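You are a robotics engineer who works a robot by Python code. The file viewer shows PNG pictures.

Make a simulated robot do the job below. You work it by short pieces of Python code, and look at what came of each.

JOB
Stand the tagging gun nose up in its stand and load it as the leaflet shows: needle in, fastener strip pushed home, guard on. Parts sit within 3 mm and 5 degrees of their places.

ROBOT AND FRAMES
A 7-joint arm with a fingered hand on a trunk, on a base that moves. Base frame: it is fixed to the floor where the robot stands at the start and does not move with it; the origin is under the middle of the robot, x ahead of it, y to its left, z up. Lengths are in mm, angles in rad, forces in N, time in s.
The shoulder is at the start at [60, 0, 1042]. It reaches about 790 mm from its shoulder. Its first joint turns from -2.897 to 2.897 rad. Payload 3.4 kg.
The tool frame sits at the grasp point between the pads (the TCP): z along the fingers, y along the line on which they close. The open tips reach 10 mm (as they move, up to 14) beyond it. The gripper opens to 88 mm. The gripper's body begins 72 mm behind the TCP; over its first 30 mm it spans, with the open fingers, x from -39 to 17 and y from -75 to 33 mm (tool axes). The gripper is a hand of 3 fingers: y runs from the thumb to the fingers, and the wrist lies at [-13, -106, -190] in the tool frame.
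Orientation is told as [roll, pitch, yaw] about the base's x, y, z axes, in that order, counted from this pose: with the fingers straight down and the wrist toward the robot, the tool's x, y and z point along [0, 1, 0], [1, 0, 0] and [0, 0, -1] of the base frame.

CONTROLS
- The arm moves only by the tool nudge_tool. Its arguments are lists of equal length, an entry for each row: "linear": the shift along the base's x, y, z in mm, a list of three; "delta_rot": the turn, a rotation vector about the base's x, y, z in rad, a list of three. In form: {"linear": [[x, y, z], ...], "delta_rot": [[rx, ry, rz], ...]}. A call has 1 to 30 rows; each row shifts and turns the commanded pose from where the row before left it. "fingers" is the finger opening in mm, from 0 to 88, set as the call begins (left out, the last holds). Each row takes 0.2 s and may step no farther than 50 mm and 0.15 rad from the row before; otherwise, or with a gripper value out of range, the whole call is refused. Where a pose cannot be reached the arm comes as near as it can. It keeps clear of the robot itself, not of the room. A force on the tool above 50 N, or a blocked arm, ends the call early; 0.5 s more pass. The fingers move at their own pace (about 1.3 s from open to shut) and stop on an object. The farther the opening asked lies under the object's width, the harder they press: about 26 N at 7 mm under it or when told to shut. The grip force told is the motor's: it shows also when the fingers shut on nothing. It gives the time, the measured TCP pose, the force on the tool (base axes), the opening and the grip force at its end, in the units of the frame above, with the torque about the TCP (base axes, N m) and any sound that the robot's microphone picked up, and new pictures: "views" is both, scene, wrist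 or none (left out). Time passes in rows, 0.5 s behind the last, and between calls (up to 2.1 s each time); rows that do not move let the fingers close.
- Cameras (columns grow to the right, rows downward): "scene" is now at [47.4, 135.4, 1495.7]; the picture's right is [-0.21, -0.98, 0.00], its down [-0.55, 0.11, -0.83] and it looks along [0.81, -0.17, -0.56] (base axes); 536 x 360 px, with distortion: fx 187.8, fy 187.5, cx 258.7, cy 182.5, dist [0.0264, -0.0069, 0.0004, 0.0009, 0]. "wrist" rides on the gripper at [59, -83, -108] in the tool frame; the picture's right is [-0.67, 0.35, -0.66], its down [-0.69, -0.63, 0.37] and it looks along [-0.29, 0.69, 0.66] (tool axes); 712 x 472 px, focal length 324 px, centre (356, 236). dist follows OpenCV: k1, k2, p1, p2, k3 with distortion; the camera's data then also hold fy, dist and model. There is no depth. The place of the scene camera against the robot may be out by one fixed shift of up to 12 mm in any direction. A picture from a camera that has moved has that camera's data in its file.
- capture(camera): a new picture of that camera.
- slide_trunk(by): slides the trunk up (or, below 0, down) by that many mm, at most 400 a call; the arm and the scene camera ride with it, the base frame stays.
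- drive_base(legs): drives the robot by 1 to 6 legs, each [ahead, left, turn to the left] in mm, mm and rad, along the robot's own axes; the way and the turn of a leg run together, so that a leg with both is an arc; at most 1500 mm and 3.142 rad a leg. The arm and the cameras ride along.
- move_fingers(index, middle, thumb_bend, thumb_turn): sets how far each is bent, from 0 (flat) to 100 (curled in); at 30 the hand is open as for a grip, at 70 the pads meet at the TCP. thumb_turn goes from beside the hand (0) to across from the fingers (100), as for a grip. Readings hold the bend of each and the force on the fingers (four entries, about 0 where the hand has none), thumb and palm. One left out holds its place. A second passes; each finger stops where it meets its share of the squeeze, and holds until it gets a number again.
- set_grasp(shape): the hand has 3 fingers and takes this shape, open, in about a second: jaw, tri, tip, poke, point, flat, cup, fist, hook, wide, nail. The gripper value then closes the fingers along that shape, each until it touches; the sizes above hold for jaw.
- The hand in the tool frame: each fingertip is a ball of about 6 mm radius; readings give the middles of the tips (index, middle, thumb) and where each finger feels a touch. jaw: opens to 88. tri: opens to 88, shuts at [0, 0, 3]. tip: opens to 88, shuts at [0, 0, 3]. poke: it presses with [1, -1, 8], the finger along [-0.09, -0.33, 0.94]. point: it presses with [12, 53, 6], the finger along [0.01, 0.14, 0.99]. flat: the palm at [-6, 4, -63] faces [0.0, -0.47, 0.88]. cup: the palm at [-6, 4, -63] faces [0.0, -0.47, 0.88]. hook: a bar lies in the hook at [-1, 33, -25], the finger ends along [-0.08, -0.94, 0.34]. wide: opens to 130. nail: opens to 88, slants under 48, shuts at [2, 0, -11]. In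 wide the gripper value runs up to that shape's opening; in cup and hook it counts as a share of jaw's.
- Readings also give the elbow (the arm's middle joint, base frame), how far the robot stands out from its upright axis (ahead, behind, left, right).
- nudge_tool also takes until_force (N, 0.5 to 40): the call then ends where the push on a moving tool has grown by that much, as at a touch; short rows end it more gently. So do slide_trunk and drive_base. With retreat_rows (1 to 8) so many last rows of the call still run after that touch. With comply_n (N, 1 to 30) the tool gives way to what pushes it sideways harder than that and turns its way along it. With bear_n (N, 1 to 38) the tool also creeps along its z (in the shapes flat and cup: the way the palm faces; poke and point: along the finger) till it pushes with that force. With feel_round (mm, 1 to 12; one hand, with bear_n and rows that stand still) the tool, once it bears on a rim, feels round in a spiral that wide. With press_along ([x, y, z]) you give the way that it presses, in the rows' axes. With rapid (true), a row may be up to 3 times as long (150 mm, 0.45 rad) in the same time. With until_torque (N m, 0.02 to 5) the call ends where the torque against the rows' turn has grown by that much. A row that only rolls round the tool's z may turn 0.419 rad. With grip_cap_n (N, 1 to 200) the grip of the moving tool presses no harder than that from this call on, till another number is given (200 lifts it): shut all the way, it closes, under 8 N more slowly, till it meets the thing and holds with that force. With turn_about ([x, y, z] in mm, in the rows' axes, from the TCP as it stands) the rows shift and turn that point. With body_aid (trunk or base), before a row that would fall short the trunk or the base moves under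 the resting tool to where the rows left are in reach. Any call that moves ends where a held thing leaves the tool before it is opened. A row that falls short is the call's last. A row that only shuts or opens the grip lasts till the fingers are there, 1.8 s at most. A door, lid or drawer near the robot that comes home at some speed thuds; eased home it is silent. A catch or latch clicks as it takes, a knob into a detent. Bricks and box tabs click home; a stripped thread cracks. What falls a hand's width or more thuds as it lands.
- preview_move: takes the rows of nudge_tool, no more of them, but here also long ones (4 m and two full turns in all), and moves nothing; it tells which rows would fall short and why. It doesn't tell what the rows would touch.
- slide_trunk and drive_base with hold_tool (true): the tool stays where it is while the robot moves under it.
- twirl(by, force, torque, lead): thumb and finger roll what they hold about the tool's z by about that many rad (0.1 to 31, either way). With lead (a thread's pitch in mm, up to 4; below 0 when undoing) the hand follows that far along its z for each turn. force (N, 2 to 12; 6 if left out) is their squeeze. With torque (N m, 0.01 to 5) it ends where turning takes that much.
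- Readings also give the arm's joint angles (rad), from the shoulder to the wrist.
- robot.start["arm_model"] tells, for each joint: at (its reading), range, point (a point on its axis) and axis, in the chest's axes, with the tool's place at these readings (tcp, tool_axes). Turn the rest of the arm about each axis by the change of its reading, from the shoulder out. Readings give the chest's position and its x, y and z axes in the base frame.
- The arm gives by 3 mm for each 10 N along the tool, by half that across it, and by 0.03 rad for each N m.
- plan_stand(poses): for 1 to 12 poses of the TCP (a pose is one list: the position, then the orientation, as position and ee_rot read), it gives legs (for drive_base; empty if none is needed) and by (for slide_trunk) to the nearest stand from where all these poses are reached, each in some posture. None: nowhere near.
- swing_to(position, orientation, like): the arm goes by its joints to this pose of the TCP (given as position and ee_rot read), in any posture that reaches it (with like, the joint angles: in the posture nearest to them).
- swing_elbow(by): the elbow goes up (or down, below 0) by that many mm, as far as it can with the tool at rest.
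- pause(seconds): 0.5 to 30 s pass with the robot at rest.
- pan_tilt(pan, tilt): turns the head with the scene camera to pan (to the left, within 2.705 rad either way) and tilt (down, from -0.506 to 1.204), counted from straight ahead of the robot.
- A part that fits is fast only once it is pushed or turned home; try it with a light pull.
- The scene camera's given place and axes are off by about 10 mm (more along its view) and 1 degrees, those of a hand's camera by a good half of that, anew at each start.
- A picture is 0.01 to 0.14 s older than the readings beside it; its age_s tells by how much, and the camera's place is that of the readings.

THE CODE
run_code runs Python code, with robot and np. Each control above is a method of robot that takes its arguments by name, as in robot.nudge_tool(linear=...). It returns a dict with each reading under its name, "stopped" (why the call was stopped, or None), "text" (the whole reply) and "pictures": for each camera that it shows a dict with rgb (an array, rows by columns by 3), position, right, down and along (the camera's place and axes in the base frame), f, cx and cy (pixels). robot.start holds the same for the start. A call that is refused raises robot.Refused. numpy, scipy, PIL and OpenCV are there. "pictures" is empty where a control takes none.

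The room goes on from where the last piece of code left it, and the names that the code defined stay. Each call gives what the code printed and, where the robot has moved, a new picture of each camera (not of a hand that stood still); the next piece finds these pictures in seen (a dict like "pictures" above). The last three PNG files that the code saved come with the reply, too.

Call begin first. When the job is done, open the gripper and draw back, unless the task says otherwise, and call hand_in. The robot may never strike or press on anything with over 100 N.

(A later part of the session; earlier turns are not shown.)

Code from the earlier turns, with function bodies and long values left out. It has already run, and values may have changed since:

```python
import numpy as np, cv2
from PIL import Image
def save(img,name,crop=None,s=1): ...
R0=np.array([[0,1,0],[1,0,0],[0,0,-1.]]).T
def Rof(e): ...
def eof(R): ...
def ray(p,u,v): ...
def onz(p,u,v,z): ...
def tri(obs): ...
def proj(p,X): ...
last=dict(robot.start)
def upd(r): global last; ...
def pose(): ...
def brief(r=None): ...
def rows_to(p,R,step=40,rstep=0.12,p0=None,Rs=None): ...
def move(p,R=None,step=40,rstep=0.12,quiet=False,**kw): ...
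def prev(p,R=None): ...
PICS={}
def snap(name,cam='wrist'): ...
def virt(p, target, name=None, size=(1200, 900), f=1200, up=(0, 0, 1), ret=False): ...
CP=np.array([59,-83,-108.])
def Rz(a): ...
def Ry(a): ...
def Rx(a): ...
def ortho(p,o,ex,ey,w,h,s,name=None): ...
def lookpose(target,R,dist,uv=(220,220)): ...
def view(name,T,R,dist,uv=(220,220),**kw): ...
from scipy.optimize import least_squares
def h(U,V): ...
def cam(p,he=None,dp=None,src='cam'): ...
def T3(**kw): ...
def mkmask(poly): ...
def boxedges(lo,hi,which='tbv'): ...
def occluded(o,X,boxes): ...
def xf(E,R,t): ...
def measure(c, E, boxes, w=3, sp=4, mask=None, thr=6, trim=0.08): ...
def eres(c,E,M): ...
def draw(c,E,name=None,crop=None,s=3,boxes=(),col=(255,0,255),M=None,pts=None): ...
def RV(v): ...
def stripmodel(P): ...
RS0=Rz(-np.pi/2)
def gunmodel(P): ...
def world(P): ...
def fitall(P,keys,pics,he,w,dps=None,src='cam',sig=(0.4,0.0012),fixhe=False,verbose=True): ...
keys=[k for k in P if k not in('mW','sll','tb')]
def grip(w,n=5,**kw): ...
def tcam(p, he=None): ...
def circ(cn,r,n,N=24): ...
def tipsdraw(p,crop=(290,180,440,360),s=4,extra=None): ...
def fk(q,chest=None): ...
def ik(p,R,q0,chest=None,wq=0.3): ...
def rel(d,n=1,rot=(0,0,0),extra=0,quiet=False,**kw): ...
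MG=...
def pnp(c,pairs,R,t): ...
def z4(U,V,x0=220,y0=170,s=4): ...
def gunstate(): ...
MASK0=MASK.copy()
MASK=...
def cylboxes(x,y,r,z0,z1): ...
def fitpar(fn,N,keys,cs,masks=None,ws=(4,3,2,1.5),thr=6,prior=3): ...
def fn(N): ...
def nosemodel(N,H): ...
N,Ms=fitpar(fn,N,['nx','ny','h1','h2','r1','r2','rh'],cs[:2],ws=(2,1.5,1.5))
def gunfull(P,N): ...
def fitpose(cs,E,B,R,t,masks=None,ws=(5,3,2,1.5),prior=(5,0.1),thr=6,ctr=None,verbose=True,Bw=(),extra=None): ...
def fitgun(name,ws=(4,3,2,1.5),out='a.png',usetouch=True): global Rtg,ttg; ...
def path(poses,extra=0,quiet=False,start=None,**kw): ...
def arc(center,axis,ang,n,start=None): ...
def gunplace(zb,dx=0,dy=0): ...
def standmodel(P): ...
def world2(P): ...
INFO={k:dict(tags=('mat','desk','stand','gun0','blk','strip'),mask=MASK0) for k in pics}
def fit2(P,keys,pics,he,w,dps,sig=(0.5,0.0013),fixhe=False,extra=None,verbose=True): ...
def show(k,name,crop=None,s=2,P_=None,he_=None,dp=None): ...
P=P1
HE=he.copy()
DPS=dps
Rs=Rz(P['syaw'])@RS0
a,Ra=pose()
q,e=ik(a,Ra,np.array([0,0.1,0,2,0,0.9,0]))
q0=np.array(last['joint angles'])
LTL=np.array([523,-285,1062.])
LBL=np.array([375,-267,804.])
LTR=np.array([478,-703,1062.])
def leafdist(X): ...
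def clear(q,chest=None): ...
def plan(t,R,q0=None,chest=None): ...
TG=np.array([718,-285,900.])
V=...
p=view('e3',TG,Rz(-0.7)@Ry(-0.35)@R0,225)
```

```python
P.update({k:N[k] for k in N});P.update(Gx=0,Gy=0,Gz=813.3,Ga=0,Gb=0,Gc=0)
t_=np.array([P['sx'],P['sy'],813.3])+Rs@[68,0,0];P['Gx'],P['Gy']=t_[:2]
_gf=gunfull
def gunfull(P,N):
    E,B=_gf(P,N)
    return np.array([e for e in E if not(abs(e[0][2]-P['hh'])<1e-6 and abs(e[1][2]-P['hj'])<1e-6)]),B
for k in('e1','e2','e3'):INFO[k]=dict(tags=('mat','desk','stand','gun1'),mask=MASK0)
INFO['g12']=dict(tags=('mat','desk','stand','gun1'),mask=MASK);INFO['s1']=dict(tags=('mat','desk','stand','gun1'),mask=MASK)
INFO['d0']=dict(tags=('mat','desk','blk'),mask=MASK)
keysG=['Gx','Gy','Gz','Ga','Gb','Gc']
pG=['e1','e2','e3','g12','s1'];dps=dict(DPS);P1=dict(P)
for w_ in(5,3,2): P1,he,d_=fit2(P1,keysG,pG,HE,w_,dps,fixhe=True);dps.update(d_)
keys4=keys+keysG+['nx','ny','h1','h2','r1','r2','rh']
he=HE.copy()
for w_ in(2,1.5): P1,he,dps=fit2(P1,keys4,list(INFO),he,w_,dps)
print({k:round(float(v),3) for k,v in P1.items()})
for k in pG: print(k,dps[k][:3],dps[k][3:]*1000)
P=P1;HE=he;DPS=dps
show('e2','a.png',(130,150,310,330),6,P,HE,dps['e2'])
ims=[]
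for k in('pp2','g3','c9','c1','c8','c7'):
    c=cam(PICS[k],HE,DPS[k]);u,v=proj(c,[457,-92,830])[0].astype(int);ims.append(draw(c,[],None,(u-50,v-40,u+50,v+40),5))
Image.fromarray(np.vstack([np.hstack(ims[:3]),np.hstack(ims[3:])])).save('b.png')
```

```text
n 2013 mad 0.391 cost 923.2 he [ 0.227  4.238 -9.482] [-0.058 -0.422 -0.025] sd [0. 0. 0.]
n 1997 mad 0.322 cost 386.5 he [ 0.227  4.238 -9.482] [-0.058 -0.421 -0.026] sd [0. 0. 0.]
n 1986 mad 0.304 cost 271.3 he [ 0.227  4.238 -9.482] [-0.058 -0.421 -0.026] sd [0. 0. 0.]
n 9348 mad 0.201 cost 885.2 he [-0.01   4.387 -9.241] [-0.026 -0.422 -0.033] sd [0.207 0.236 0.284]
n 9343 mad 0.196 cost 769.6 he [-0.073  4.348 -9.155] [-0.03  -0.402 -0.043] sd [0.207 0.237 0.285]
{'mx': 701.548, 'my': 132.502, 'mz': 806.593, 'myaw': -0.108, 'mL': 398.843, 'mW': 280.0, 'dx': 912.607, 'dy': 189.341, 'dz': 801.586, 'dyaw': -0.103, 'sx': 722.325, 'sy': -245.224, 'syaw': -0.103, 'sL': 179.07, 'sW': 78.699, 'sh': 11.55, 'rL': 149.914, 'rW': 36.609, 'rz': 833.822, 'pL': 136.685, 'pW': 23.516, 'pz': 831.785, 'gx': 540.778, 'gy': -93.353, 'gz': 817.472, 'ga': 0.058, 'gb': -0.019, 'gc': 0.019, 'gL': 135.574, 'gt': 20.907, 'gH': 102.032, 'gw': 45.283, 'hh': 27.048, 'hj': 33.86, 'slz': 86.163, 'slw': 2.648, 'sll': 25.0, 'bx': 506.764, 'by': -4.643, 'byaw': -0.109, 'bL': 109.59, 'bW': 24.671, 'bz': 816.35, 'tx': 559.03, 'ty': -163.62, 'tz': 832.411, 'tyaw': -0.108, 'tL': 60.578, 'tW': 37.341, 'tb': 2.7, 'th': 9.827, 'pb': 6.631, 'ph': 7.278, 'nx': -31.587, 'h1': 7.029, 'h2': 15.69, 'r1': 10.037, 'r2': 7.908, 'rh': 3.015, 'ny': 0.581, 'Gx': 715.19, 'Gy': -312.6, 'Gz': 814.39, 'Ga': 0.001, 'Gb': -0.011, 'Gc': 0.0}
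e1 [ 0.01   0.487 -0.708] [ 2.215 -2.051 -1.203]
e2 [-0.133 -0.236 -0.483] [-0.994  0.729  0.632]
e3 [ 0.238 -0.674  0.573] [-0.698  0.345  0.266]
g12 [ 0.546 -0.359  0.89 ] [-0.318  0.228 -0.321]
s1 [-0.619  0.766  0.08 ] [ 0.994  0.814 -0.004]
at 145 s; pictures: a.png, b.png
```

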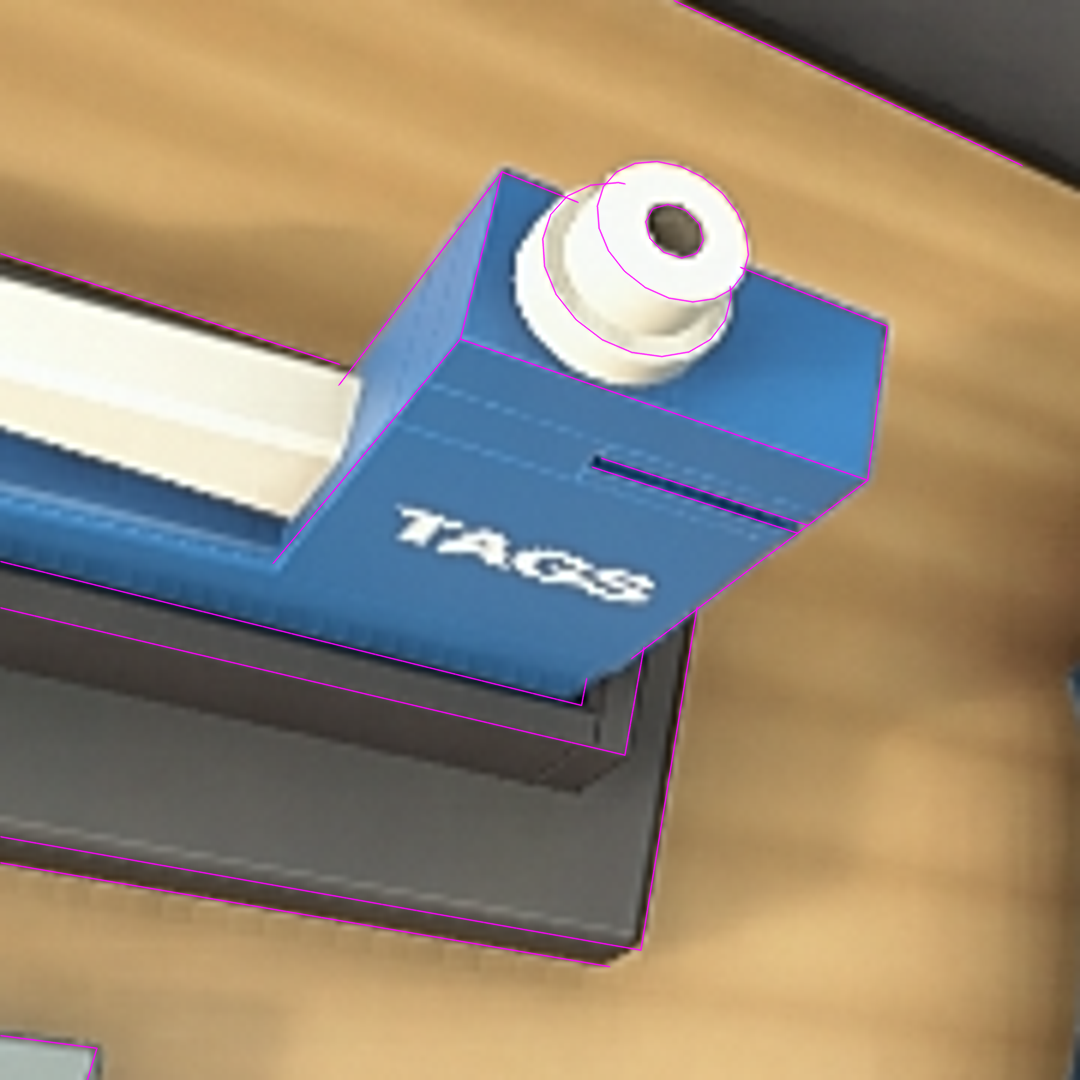

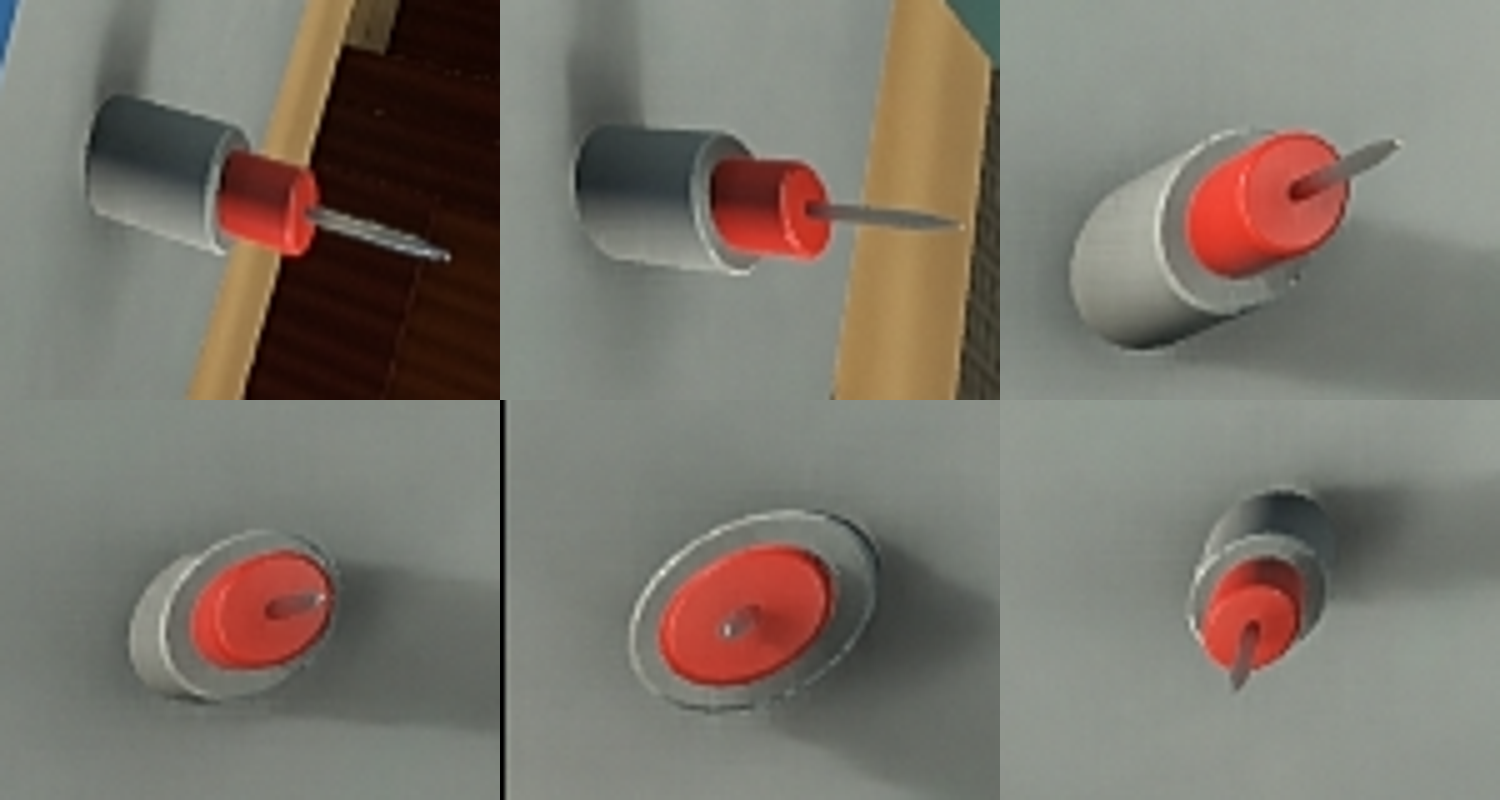

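```python
def cyl(c,base,ax,r,h0,h1,rims='tb',N=16):
    ax=np.array(ax,float);ax/=np.linalg.norm(ax);base=np.array(base,float)
    o=c['position']-base;o_=o-ax*(o@ax);d=np.linalg.norm(o_);e1=o_/d;e2=np.cross(ax,e1)
    al=np.arccos(min(0.999,r/d));E=[]
    for s in(1,-1):
        q=r*(np.cos(al)*e1+s*np.sin(al)*e2);E.append([base+q+ax*h0,base+q+ax*h1])
    def arcs(hh,a0,a1,n):
        t=np.linspace(a0,a1,n+1);X=base+ax*hh+r*(np.cos(t)[:,None]*e1+np.sin(t)[:,None]*e2);return list(np.stack([X[:-1],X[1:]],1))
    if 't' in rims:E+=arcs(h1,al,2*np.pi-al,N//2)
    if 'T' in rims:E+=arcs(h1,-al,al,N//2)
    if 'b' in rims:E+=arcs(h0,-al,al,N//2)
    return np.array(E)
def fitc(fn,N,keys,cs,masks=None,ws=(4,3,2,1.5),thr=5,prior=3,extra=None,verbose=True):
    masks=masks or [None]*len(cs);N=dict(N);N0=dict(N)
    for w in ws:
        Ms=[measure(c,*fn(N,c),w,sp=2.5,mask=m,thr=thr,trim=0.15) for c,m in zip(cs,masks)]
        x0=np.array([N[k] for k in keys],float);xp=np.array([N0[k] for k in keys],float)
        pr=np.array([prior.get(k,3) if isinstance(prior,dict) else prior for k in keys])
        def rr(x):
            Q=dict(N);Q.update(zip(keys,x));return Q,np.concatenate([eres(c,fn(Q,c)[0],M) for c,M in zip(cs,Ms) if len(M)])
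        def res(x):
            Q,r=rr(x);s2=(w/4)**2+0.1
            return np.r_[np.sign(r)*np.sqrt(s2*np.log1p(r*r/s2))/0.8,(x-xp)/pr,extra(Q) if extra else []]
        s=least_squares(res,x0,x_scale='jac');N.update(zip(keys,s.x))
    r=rr(s.x)[1];sd=np.sqrt(np.diag(np.linalg.pinv(s.jac.T@s.jac)))
    if verbose: print('n',len(r),'mad %.2f'%np.median(np.abs(r)),{k:(round(float(N[k]),3),round(float(d),3)) for k,d in zip(keys,sd)})
    return N,Ms
def mosaic(fn,N,cs,X,name,Ms=None,hw=(50,40),s=5,ncol=3):
    ims=[]
    for i,c in enumerate(cs):
        u,v=proj(c,X)[0].astype(int);E,B=fn(N,c);ims.append(draw(c,E,None,(u-hw[0],v-hw[1],u+hw[0],v+hw[1]),s,B,M=Ms[i] if Ms else None))
    while len(ims)%ncol: ims.append(ims[0]*0)
    Image.fromarray(np.vstack([np.hstack(ims[i:i+ncol]) for i in range(0,len(ims),ncol)])).save(name)
ND=dict(x=457.5,y=-92.5,rc=8,zc=825,rh=5.6,zh=837,rn=1.1,zt=857)
def fneedle(N,c):
    b=(N['x'],N['y'],0);z=(0,0,1)
    return np.concatenate([cyl(c,b,z,N['rc'],P['mz'],N['zc'],'bT'),cyl(c,b,z,N['rh'],N['zc'],N['zh'],'tb'),cyl(c,b,z,N['rn'],N['zh']+2,N['zt']-4,'')]),[]
ks=['pp2','g3','c9','c1','pp1','c7'];cs=[cam(PICS[k],HE,DPS[k]) for k in ks]
ND,Ms=fitc(fneedle,ND,['x','y','rc','zc','rh','zh','rn'],cs,[mkmask(None)]*6)
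mosaic(fneedle,ND,cs,[457,-92,830],'a.png',Ms)
GD=dict(x=490,y=79,r=10.3,zt=852)
def fguard(N,c): return cyl(c,(N['x'],N['y'],0),(0,0,1),N['r'],P['mz'],N['zt'],'bT'),[]
ks=['c3','c0','d0'];cs=[cam(PICS[k],HE,DPS[k]) for k in ks]+[cam(PICS['m1'])]
GD,Ms=fitc(fguard,GD,list(GD),cs,ws=(5,4,3,2))
mosaic(fguard,GD,cs,[490,79,830],'b.png',Ms,ncol=2)
Rg=RV([P['Ga'],P['Gb'],P['Gc']])@Rz(P['syaw'])@RS0;tg=np.array([P['Gx'],P['Gy'],P['Gz']])
HOLE=tg+Rg@[P['nx'],P['ny'],P['gH']+P['h2']];print(HOLE)
```

```text
n 623 mad 0.39 {'x': (456.788, 0.046), 'y': (-92.695, 0.041), 'rc': (8.732, 0.05), 'zc': (826.747, 0.12), 'rh': (5.849, 0.052), 'zh': (837.174, 0.126), 'rn': (1.002, 0.066)}
n 263 mad 0.40 {'x': (490.837, 0.076), 'y': (79.256, 0.062), 'r': (10.477, 0.047), 'zt': (852.65, 0.304)}
[ 717.748 -281.406  932.191]
at 145 s; pictures: a.png, b.png
```

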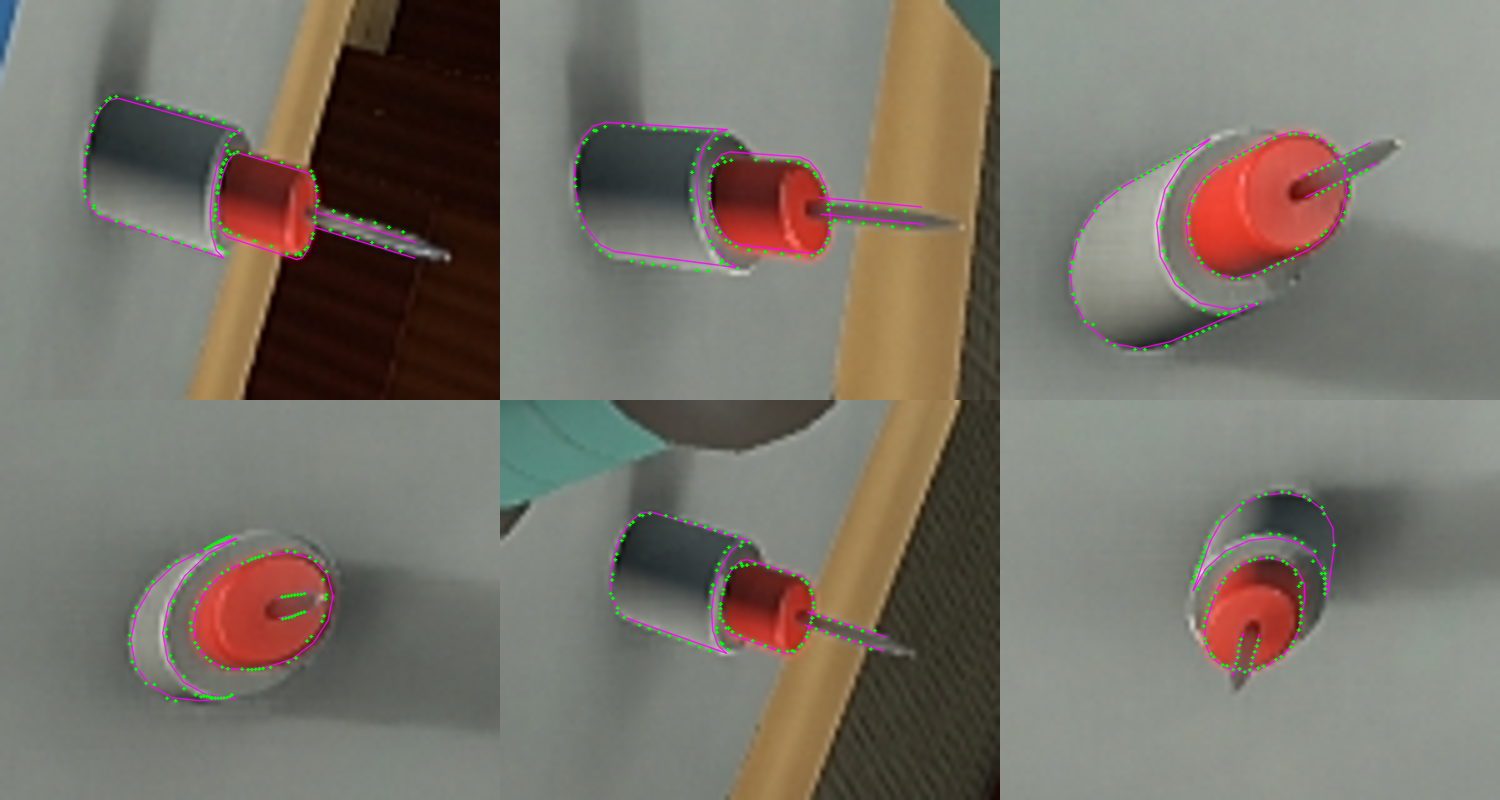

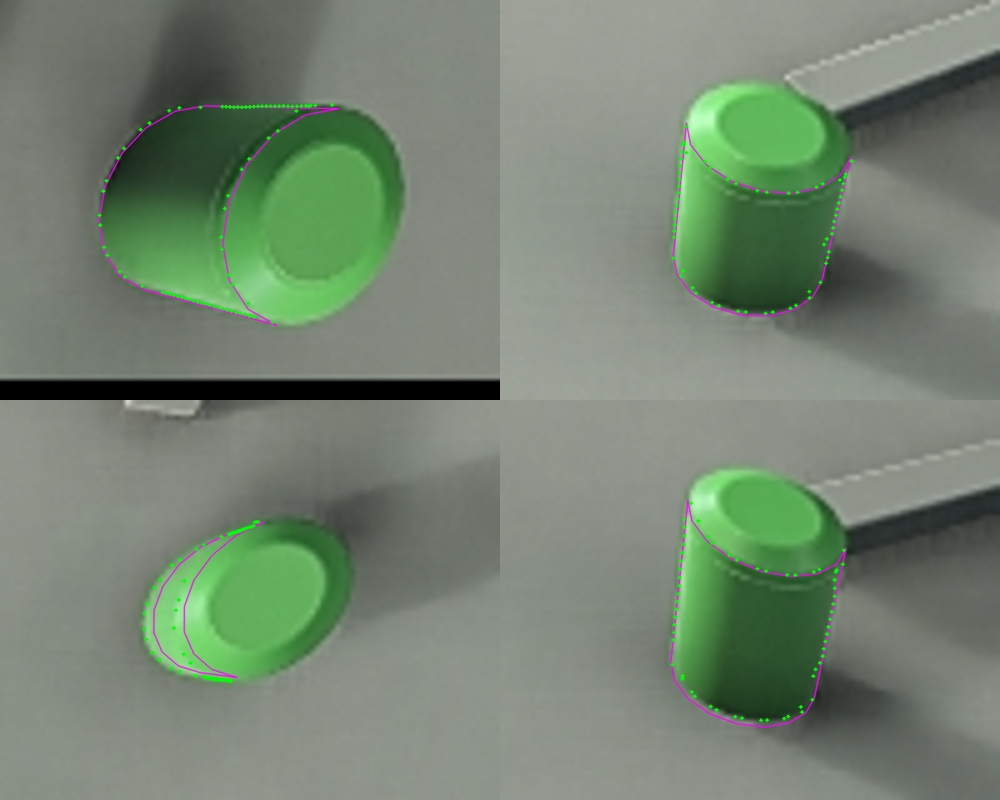

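```python
Rn=Rz(-0.9)@R0
move([600,-170,1000],Rn,step=30,rstep=0.1)
move([ND['x']+10,ND['y'],930],Rn,step=30);print(last['joint angles'],last['elbow'])
r=upd(robot.set_grasp(shape='tri'));print(r['fingertips'])
for w_ in(30,12,6,0):
    r=grip(w_,4);print(w_,r['gripper_width'],r['fingertips'],r['finger forces'])
    if w_==6: p=snap('tri6')
r=grip(30,4)
Image.fromarray(tipsdraw(PICS['tri6'],s=6)).save('a.png')
plan([ND['x'],ND['y'],836.5],Rn);plan(HOLE+[0,0,10],Rn)
```

```text
t 146.8 pos [598.1, -172.2, 1001.9] rot [-0.004, 0.0, -0.893] F [0.1, 0.6, -0.5] M [-0.02, -0.01, -0.01] w 87.7 g 0.1 stop None
t 148.7 pos [469.0, -91.9, 930.2] rot [0.001, -0.004, -0.902] F [-0.5, 0.1, 0.1] M [0.01, 0.0, -0.04] w 87.7 g 0.1 stop None
[-0.257, -0.185, -0.314, 2.468, -1.009, 0.632, 1.618] [138.6, -13.4, 1298.9]
[[7.3, 48.3, 3.1], [-7.3, 49.8, 2.9], [0.3, -50.2, 1.4]]
30 28.7 [[6.7, 19.9, 3.1], [-6.6, 20.1, 2.7], [0.2, -20.9, 3.6]] [0.0, 0.1, 0.1, 0.0, 0.0, 0.1]
12 11.0 [[7.1, 11.3, 3.8], [-6.5, 11.8, 2.8], [-0.3, -12.1, 1.8]] [0.0, 0.0, 0.1, 0.0, 0.0, 0.0]
6 5.3 [[6.5, 9.7, 3.3], [-6.6, 9.1, 2.8], [0.5, -10.5, 2.2]] [0.1, 0.1, 0.0, 0.0, 0.0, 0.1]
0 0.1 [[8.1, 0.8, 1.5], [-7.8, 1.7, 1.7], [-0.4, 1.7, -0.9]] [0.1, 0.0, 0.0, 0.1, 0.0, 0.0]
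t [457. -93. 836.] q [ 0.079  0.123  0.003  2.566 -1.607  0.459  2.324] err 1.6 elbow [ 217.   -5. 1291.] wrist [ 383.  -18. 1026.] leaflet clearance (np.float64(281.0), np.float64(191.0), np.float64(285.0))
t [ 718. -281.  942.] q [ 0.445  0.885  0.096  0.936 -0.519  0.798  0.761] err 0.0 elbow [ 354.  -93. 1175.] wrist [ 642. -206. 1132.] leaflet clearance (np.float64(142.0), np.float64(152.0), np.float64(217.0))
at 159 s; pictures: scene, wrist, a.png
```

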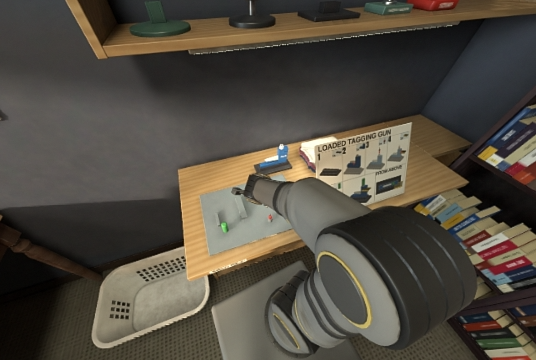

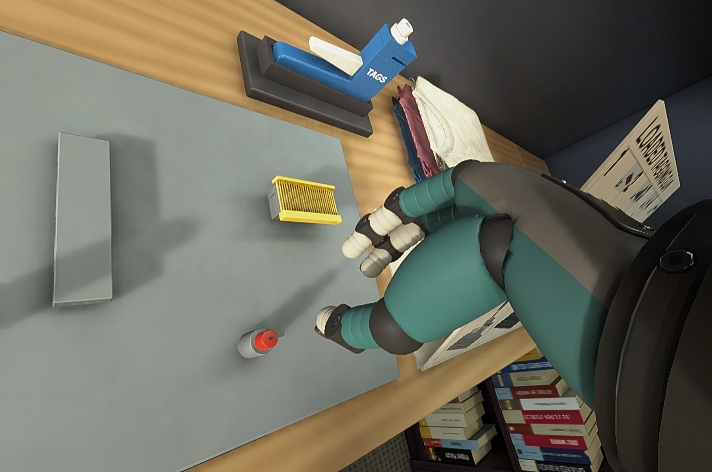

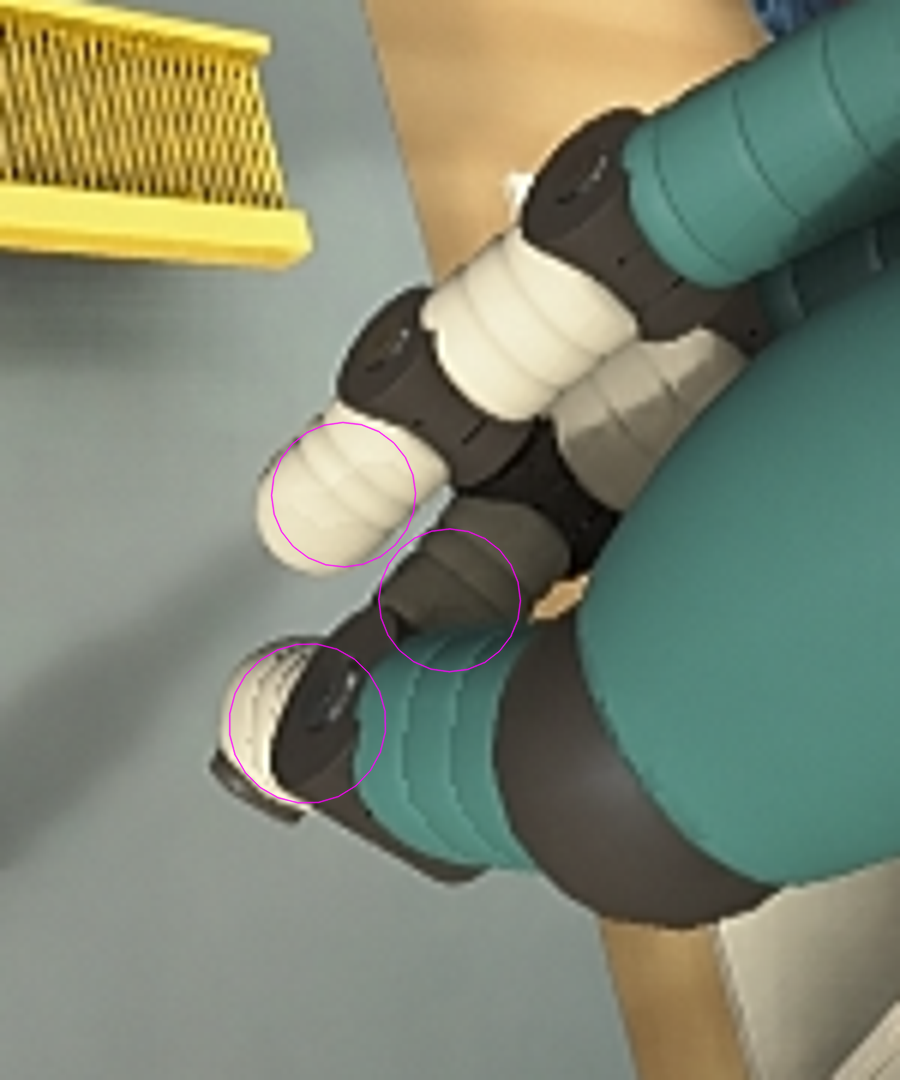

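```python
r=upd(robot.slide_trunk(by=70));brief();print(last['trunk travel left (down, up)'],last['chest position'])
Rn=Rz(-1.05)@R0
pn=np.array([ND['x'],ND['y'],836.7])-Rn@[0,0.8,0]
plan(pn,Rn);plan(HOLE+[0,0,10],Rn)
def moveto(p,R,tol=0.7,**kw):
    r=move(p,R,quiet=True,**kw)
    if not r['stopped']:
        a,Ra=pose()
        if np.linalg.norm(a-p)>tol+1: r=move(p,R,quiet=True,**{k:v for k,v in kw.items() if k=='until_force'})
    brief();return r
move(pn+[0,0,60],Rn,step=20)
moveto(pn+[0,0,22],Rn,step=8)
upd(robot.pause(seconds=0.5));print(last['joint angles'])
p=snap('n1');c=cam(p)
N1,Ms=fitc(fneedle,ND,['x','y'],[c],[MG],ws=(5,3,2))
_=draw(c,fneedle(N1,c)[0],'a.png',(240,220,420,400),6,M=Ms[0])
```

```text
t 160.3 pos [469.5, -90.7, 998.8] rot [0.007, -0.001, -0.902] F [-0.5, 0.0, 0.4] M [-0.01, -0.04, -0.03] w 29.6 g 0.1 stop None
[-580.0, 10.0] [89.9, 1.1, 1107.4]
t [456. -92. 837.] q [-0.122  0.473 -0.146  2.478 -1.858  0.507  2.862] err 0.0 elbow [ 299.   14. 1324.] wrist [ 393.   -6. 1026.] leaflet clearance (np.float64(288.0), np.float64(195.0), np.float64(286.0))
t [ 718. -281.  942.] q [ 0.376  1.015  0.007  0.937 -0.595  0.75   1.028] err 0.0 elbow [ 373.  -87. 1216.] wrist [ 654. -196. 1132.] leaflet clearance (np.float64(160.0), np.float64(162.0), np.float64(230.0))
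t 162.2 pos [457.7, -92.6, 897.5] rot [-0.004, -0.001, -1.052] F [0.8, -0.1, -0.8] M [-0.02, -0.01, 0.0] w 29.6 g 0.0 stop None
t 164.4 pos [456.6, -91.6, 859.3] rot [-0.004, 0.001, -1.051] F [0.0, 0.1, -0.1] M [-0.01, 0.0, -0.01] w 29.6 g 0.2 stop None
[-0.288, 0.38, -0.312, 2.499, -1.689, 0.447, 2.695]
n 117 mad 0.22 {'x': (456.676, 0.057), 'y': (-92.826, 0.1)}
at 165 s; pictures: scene, wrist, a.png
```

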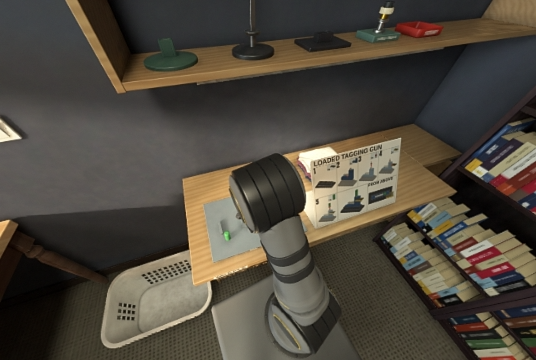

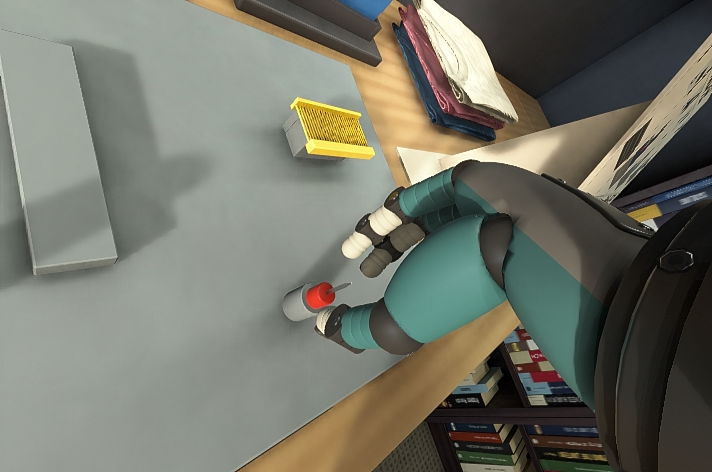

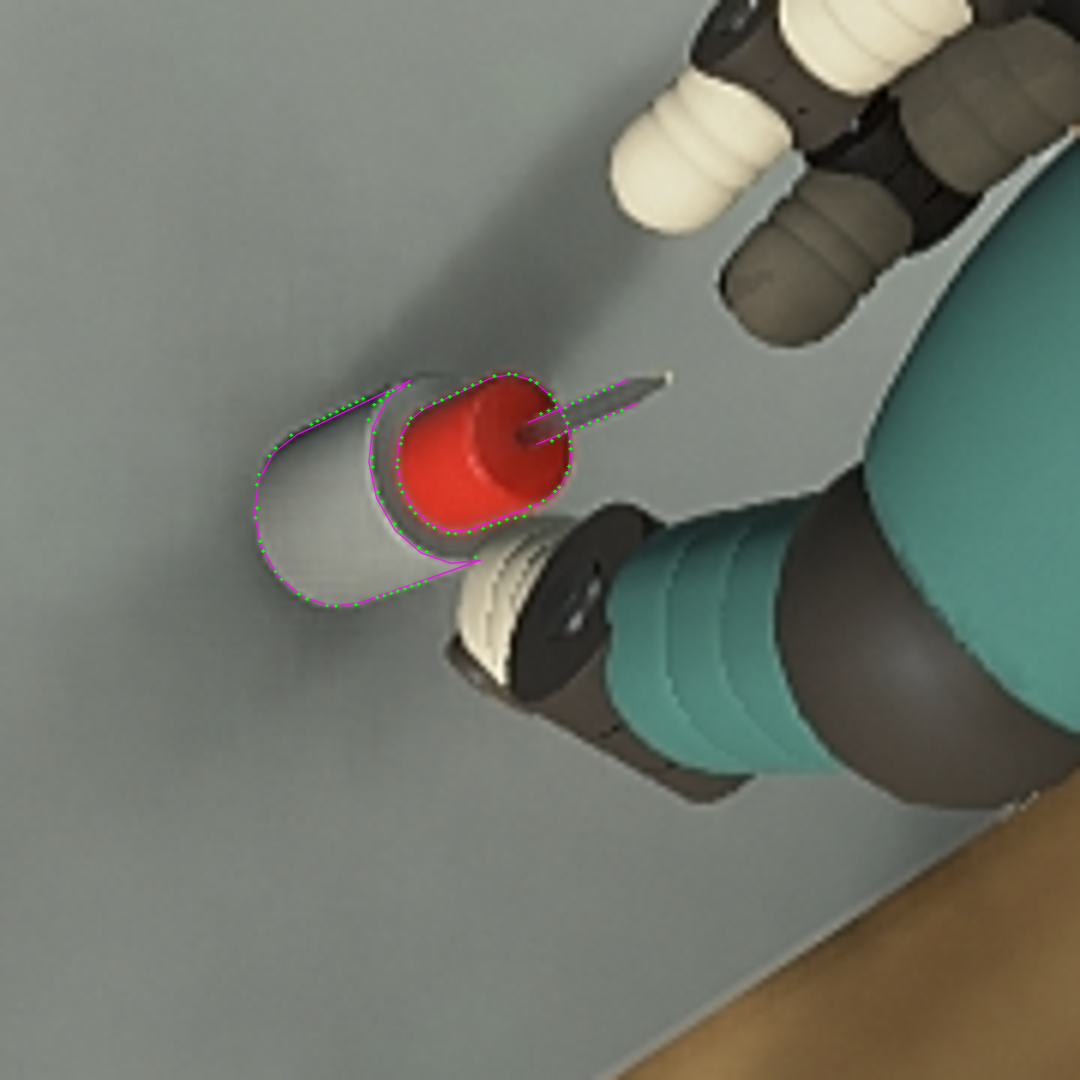

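```python
def tpose(p,dp=None):
    # tool pose from the picture's camera pose
    c=cam(p,HE,dp);tc=tcam(p)
    Rc=np.stack([c['right'],c['down'],c['along']],1);Rt=np.stack([tc['right'],tc['down'],tc['along']],1)
    R=Rc@Rt.T;return c['position']-R@tc['position'],R
a1,R1=tpose(p);a2,R2=pose();print(a1,a2)
a=(a1+a2)/2
rel(pn-a,n=10,until_force=2)
upd(robot.pause(seconds=0.5));print(last['joint angles'],last['finger forces'])
p=snap('n2');c=cam(p)
MN=mkmask([(335,245),(400,180),(455,155),(712,190),(712,472),(590,472),(505,312),(420,355),(350,358),(310,335),(312,308),(345,300),(380,297),(385,275),(360,282),(352,262)])
N1,Ms=fitc(fneedle,ND,['x','y'],[c],[MN],ws=(5,3,2))
a1,R1=tpose(p);print(a1,pose()[0],'hub in tool',R1.T@(np.array([N1['x'],N1['y'],833])-a1))
_=draw(c,fneedle(N1,c)[0],'a.png',(260,200,440,380),6,M=Ms[0])
```

```text
[456.171 -91.952 859.539] [456.8 -91.6 859.5]
t 167.3 pos [457.5, -93.3, 838.1] rot [0.004, 0.003, -1.05] F [0.2, 0.2, 0.2] M [0.02, -0.03, 0.01] w 29.6 g 0.1 stop None
[-0.264, 0.482, -0.288, 2.478, -1.854, 0.442, 2.892] [0.0, 0.1, 0.0, 0.0, 0.0, 0.0]
n 85 mad 0.34 {'x': (456.384, 0.075), 'y': (-92.13, 0.108)}
[456.049 -91.947 836.94 ] [457.5 -93.4 837.9] hub in tool [0.18  0.341 3.94 ]
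at 168 s; pictures: scene, wrist, a.png
```

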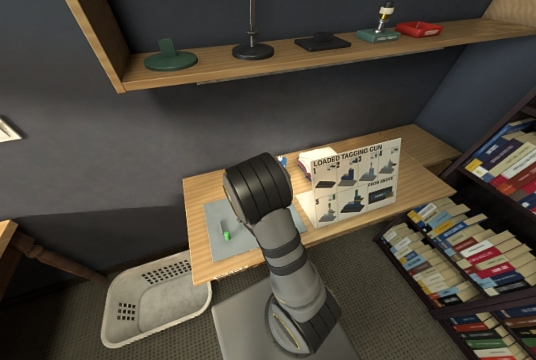

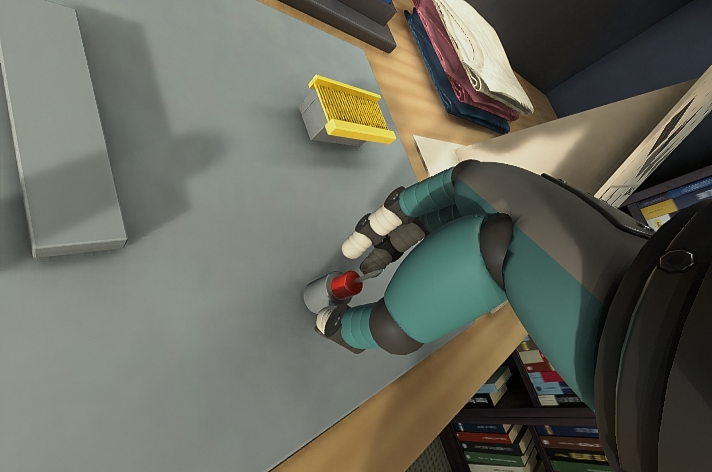

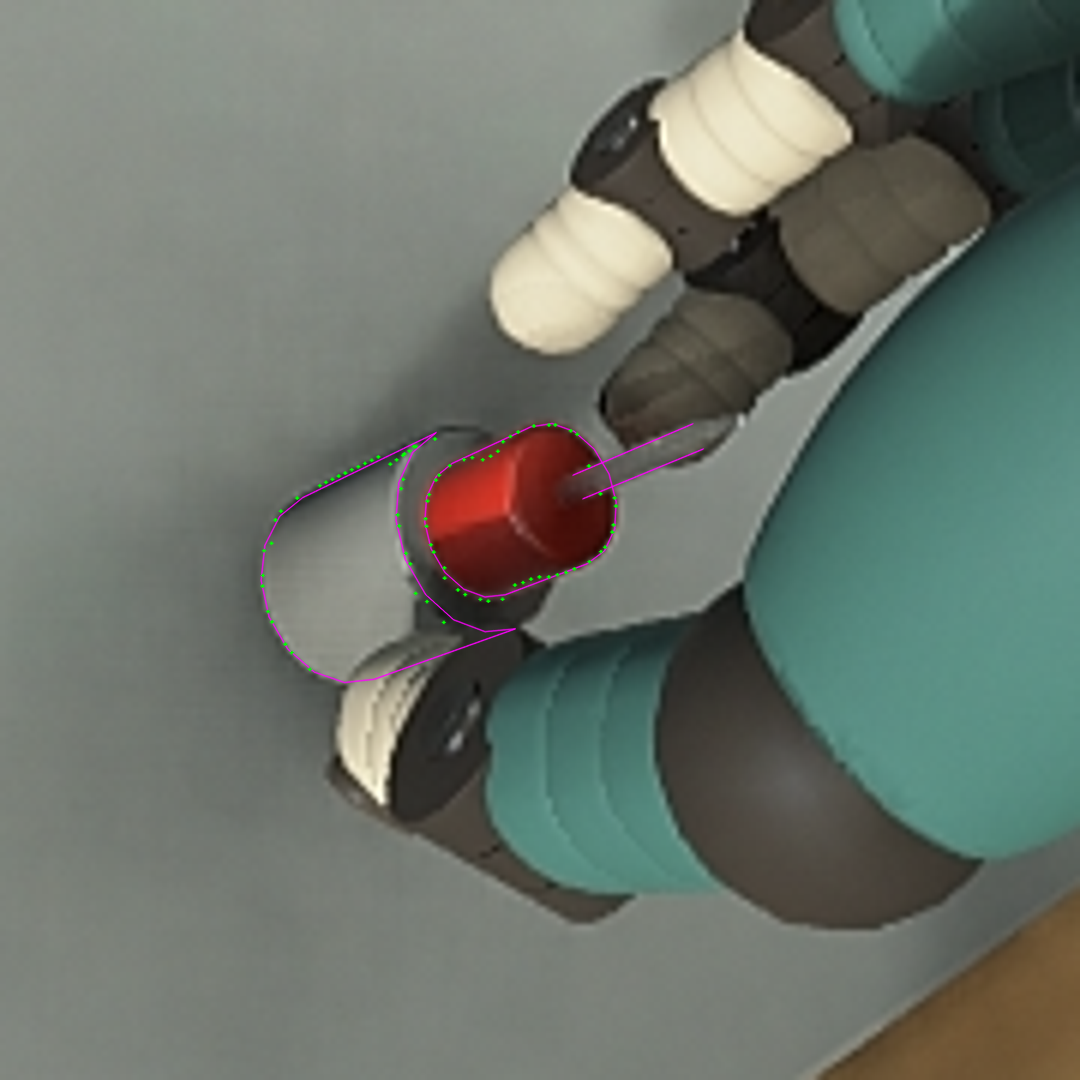

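```python
rel([0,0,-0.8],extra=2)
r=grip(16,3)
r=grip(0,8,grip_cap_n=7);brief();print(last['finger forces'],last['fingertips'],last.get('touch'),last.get('mean force'))
p=snap('n3');c=cam(p)
_=draw(c,fneedle(N1,c)[0],'a.png',(260,200,440,380),6)
```

```text
t 168.5 pos [455.9, -92.1, 837.0] rot [0.004, 0.003, -1.05] F [0.0, 0.0, 0.2] M [0.02, -0.01, 0.02] w 29.6 g 0.1 stop None
t 172.6 pos [456.7, -93.8, 836.8] rot [0.003, 0.001, -1.052] F [-0.3, -2.6, 1.6] M [-0.04, -0.02, 0.01] w 6.4 g 7.3 stop None
[5.5, 4.9, 0.0, 0.0, 5.4, 0.1] [[8.3, 6.6, 4.1], [-6.9, 9.6, 2.6], [0.0, -10.1, 2.1]] [[5.9, 5.8, 5.4], [-3.3, 6.7, 8.4], [0.1, -4.5, 2.1]] [0.34, -1.71, 0.96]
at 173 s; pictures: scene, wrist, a.png
```

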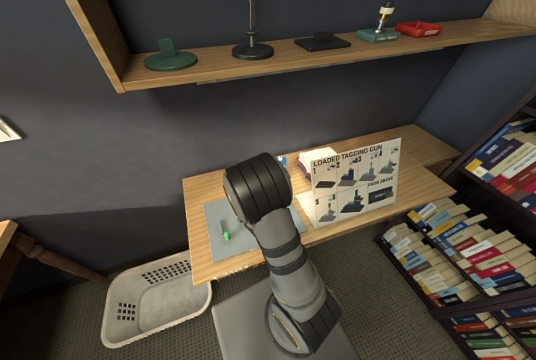

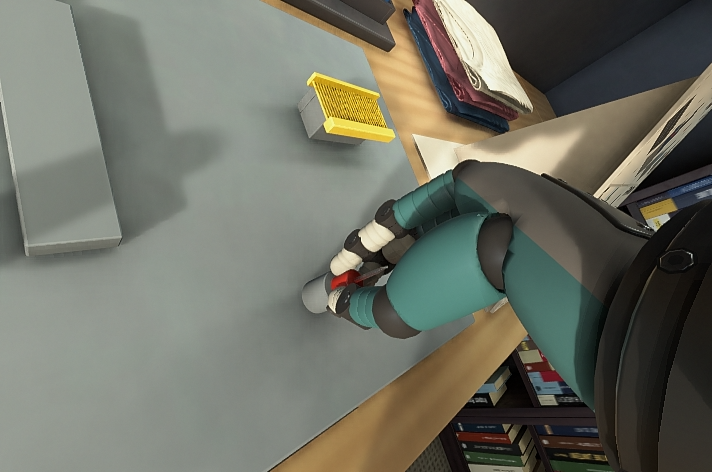

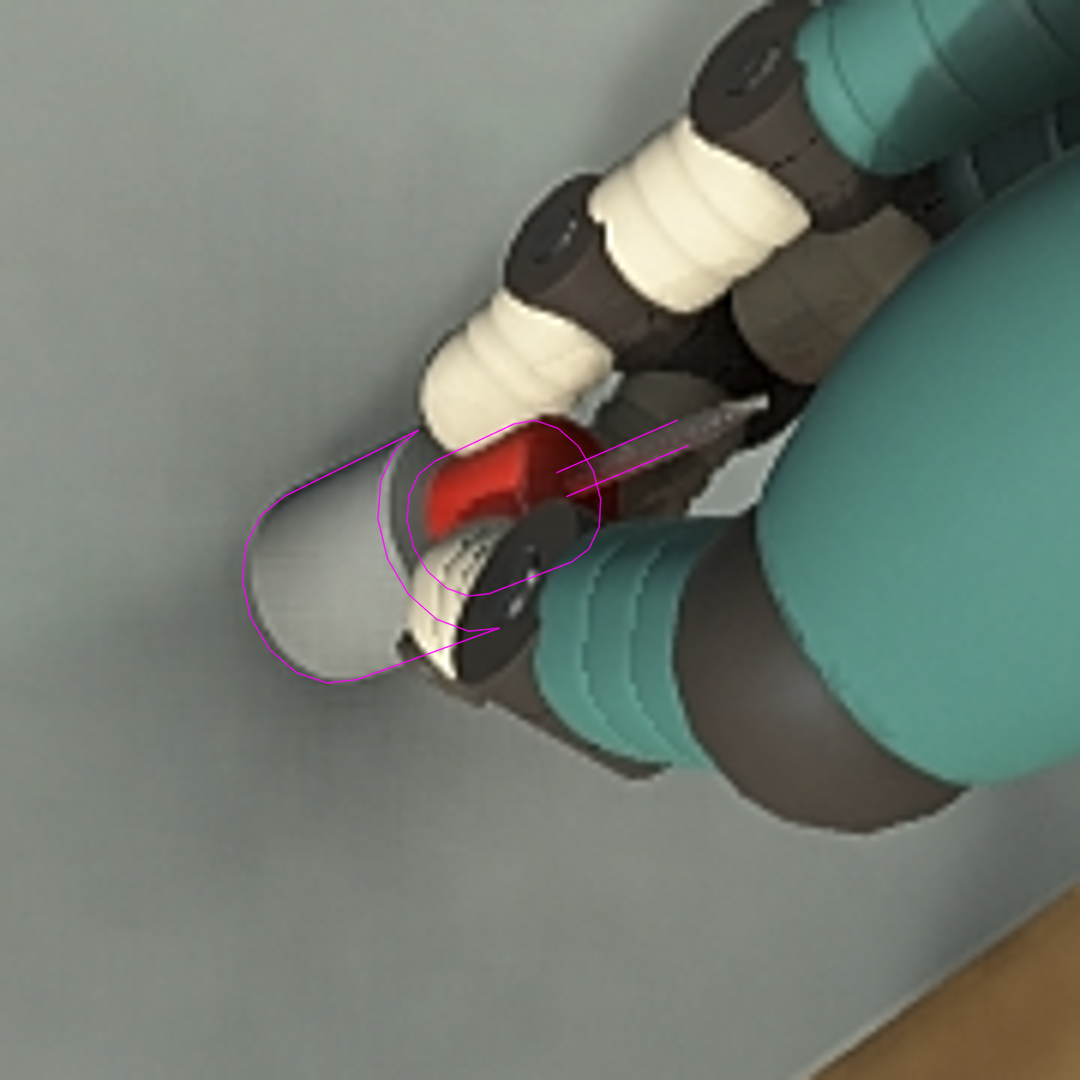

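```python
rel([0,0,2.0],n=4,extra=5);print(last['finger forces'],last['fingertips'],last.get('touch'),last.get('mean force'))
p=snap('n4');c=cam(p)
_=draw(c,fneedle(N1,c)[0],'a.png',(260,200,440,380),6)
```

```text
t 174.5 pos [456.3, -92.7, 837.2] rot [0.004, 0.003, -1.05] F [-0.4, -0.8, -0.2] M [-0.03, 0.0, -0.02] w 5.7 g 4.8 stop None
[3.5, 0.8, 0.0, 0.0, 4.4, 0.0] [[7.7, 7.3, 3.5], [-8.2, 7.2, 2.9], [0.0, -10.1, 2.1]] [[4.9, 3.8, 2.7], [-3.3, 3.4, 2.9], [0.2, -5.4, 3.7]] [0.29, -0.48, -0.65]
at 175 s; pictures: scene, wrist, a.png
```

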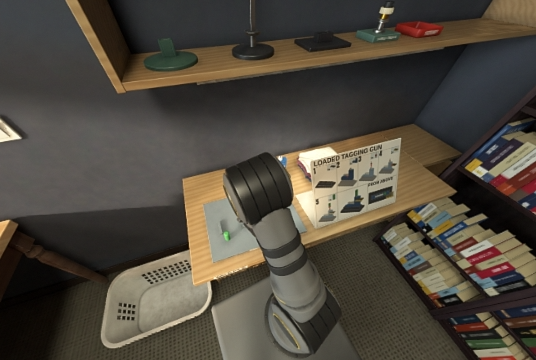

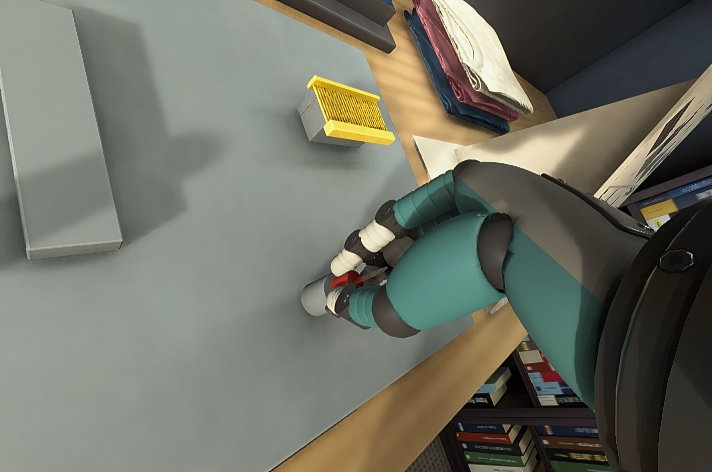

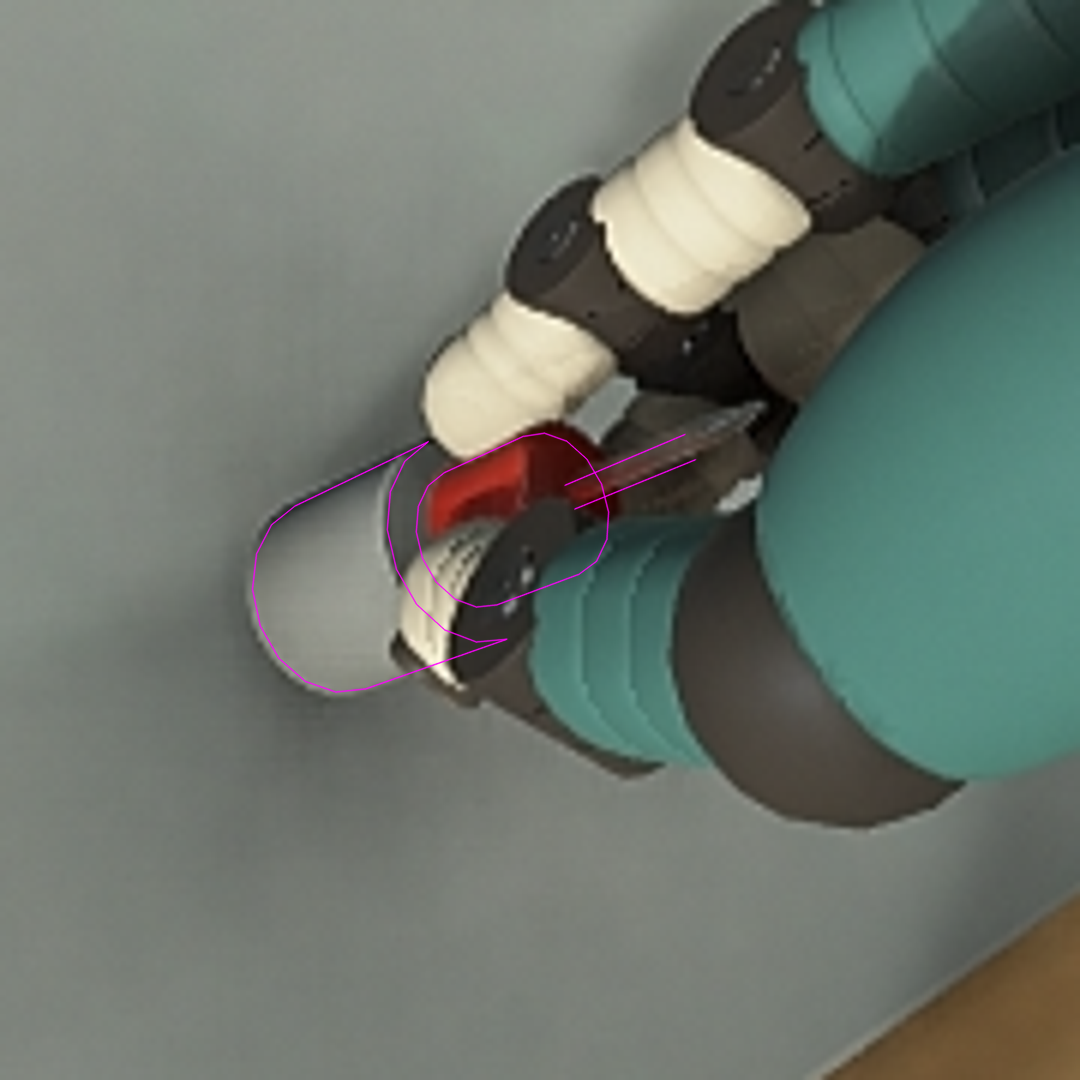

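```python
r=grip(0,6,grip_cap_n=10);brief();print(last['finger forces'],last['fingertips'],last.get('touch'),last.get('mean force'))
rel([0,0,3.0],n=4,extra=5);print(last['finger forces'],last['fingertips'],last.get('touch'),last.get('mean force'))
p=snap('n5');c=cam(p)
_=draw(c,fneedle(N1,c)[0],'a.png',(260,200,440,380),6)
```

```text
t 175.8 pos [456.4, -92.5, 837.2] rot [0.004, 0.003, -1.05] F [-0.6, 1.1, -0.6] M [-0.01, -0.02, -0.03] w 4.9 g 10.9 stop None
[6.4, 2.8, 0.0, 0.0, 8.8, 0.0] [[7.0, 6.8, 2.8], [-7.3, 6.8, 2.3], [0.2, -8.7, 2.7]] [[3.4, 5.2, 2.9], [-4.9, 3.6, 2.1], [-0.1, -4.9, 2.3]] [-0.08, 0.93, 0.21]
t 177.7 pos [457.2, -91.3, 840.5] rot [0.004, 0.003, -1.05] F [-0.6, 0.5, 0.3] M [0.03, 0.04, 0.01] w 3.5 g 9.8 stop None
[6.1, 3.6, 0.0, 0.1, 9.0, 0.0] [[7.0, 6.8, 2.8], [-8.4, 6.9, 3.2], [0.2, -8.7, 2.7]] [[4.5, 5.7, 3.2], [-4.8, 5.3, 2.9], [0.4, -5.3, 2.9]] [-0.63, 0.41, -0.19]
at 178 s; pictures: scene, wrist, a.png
```

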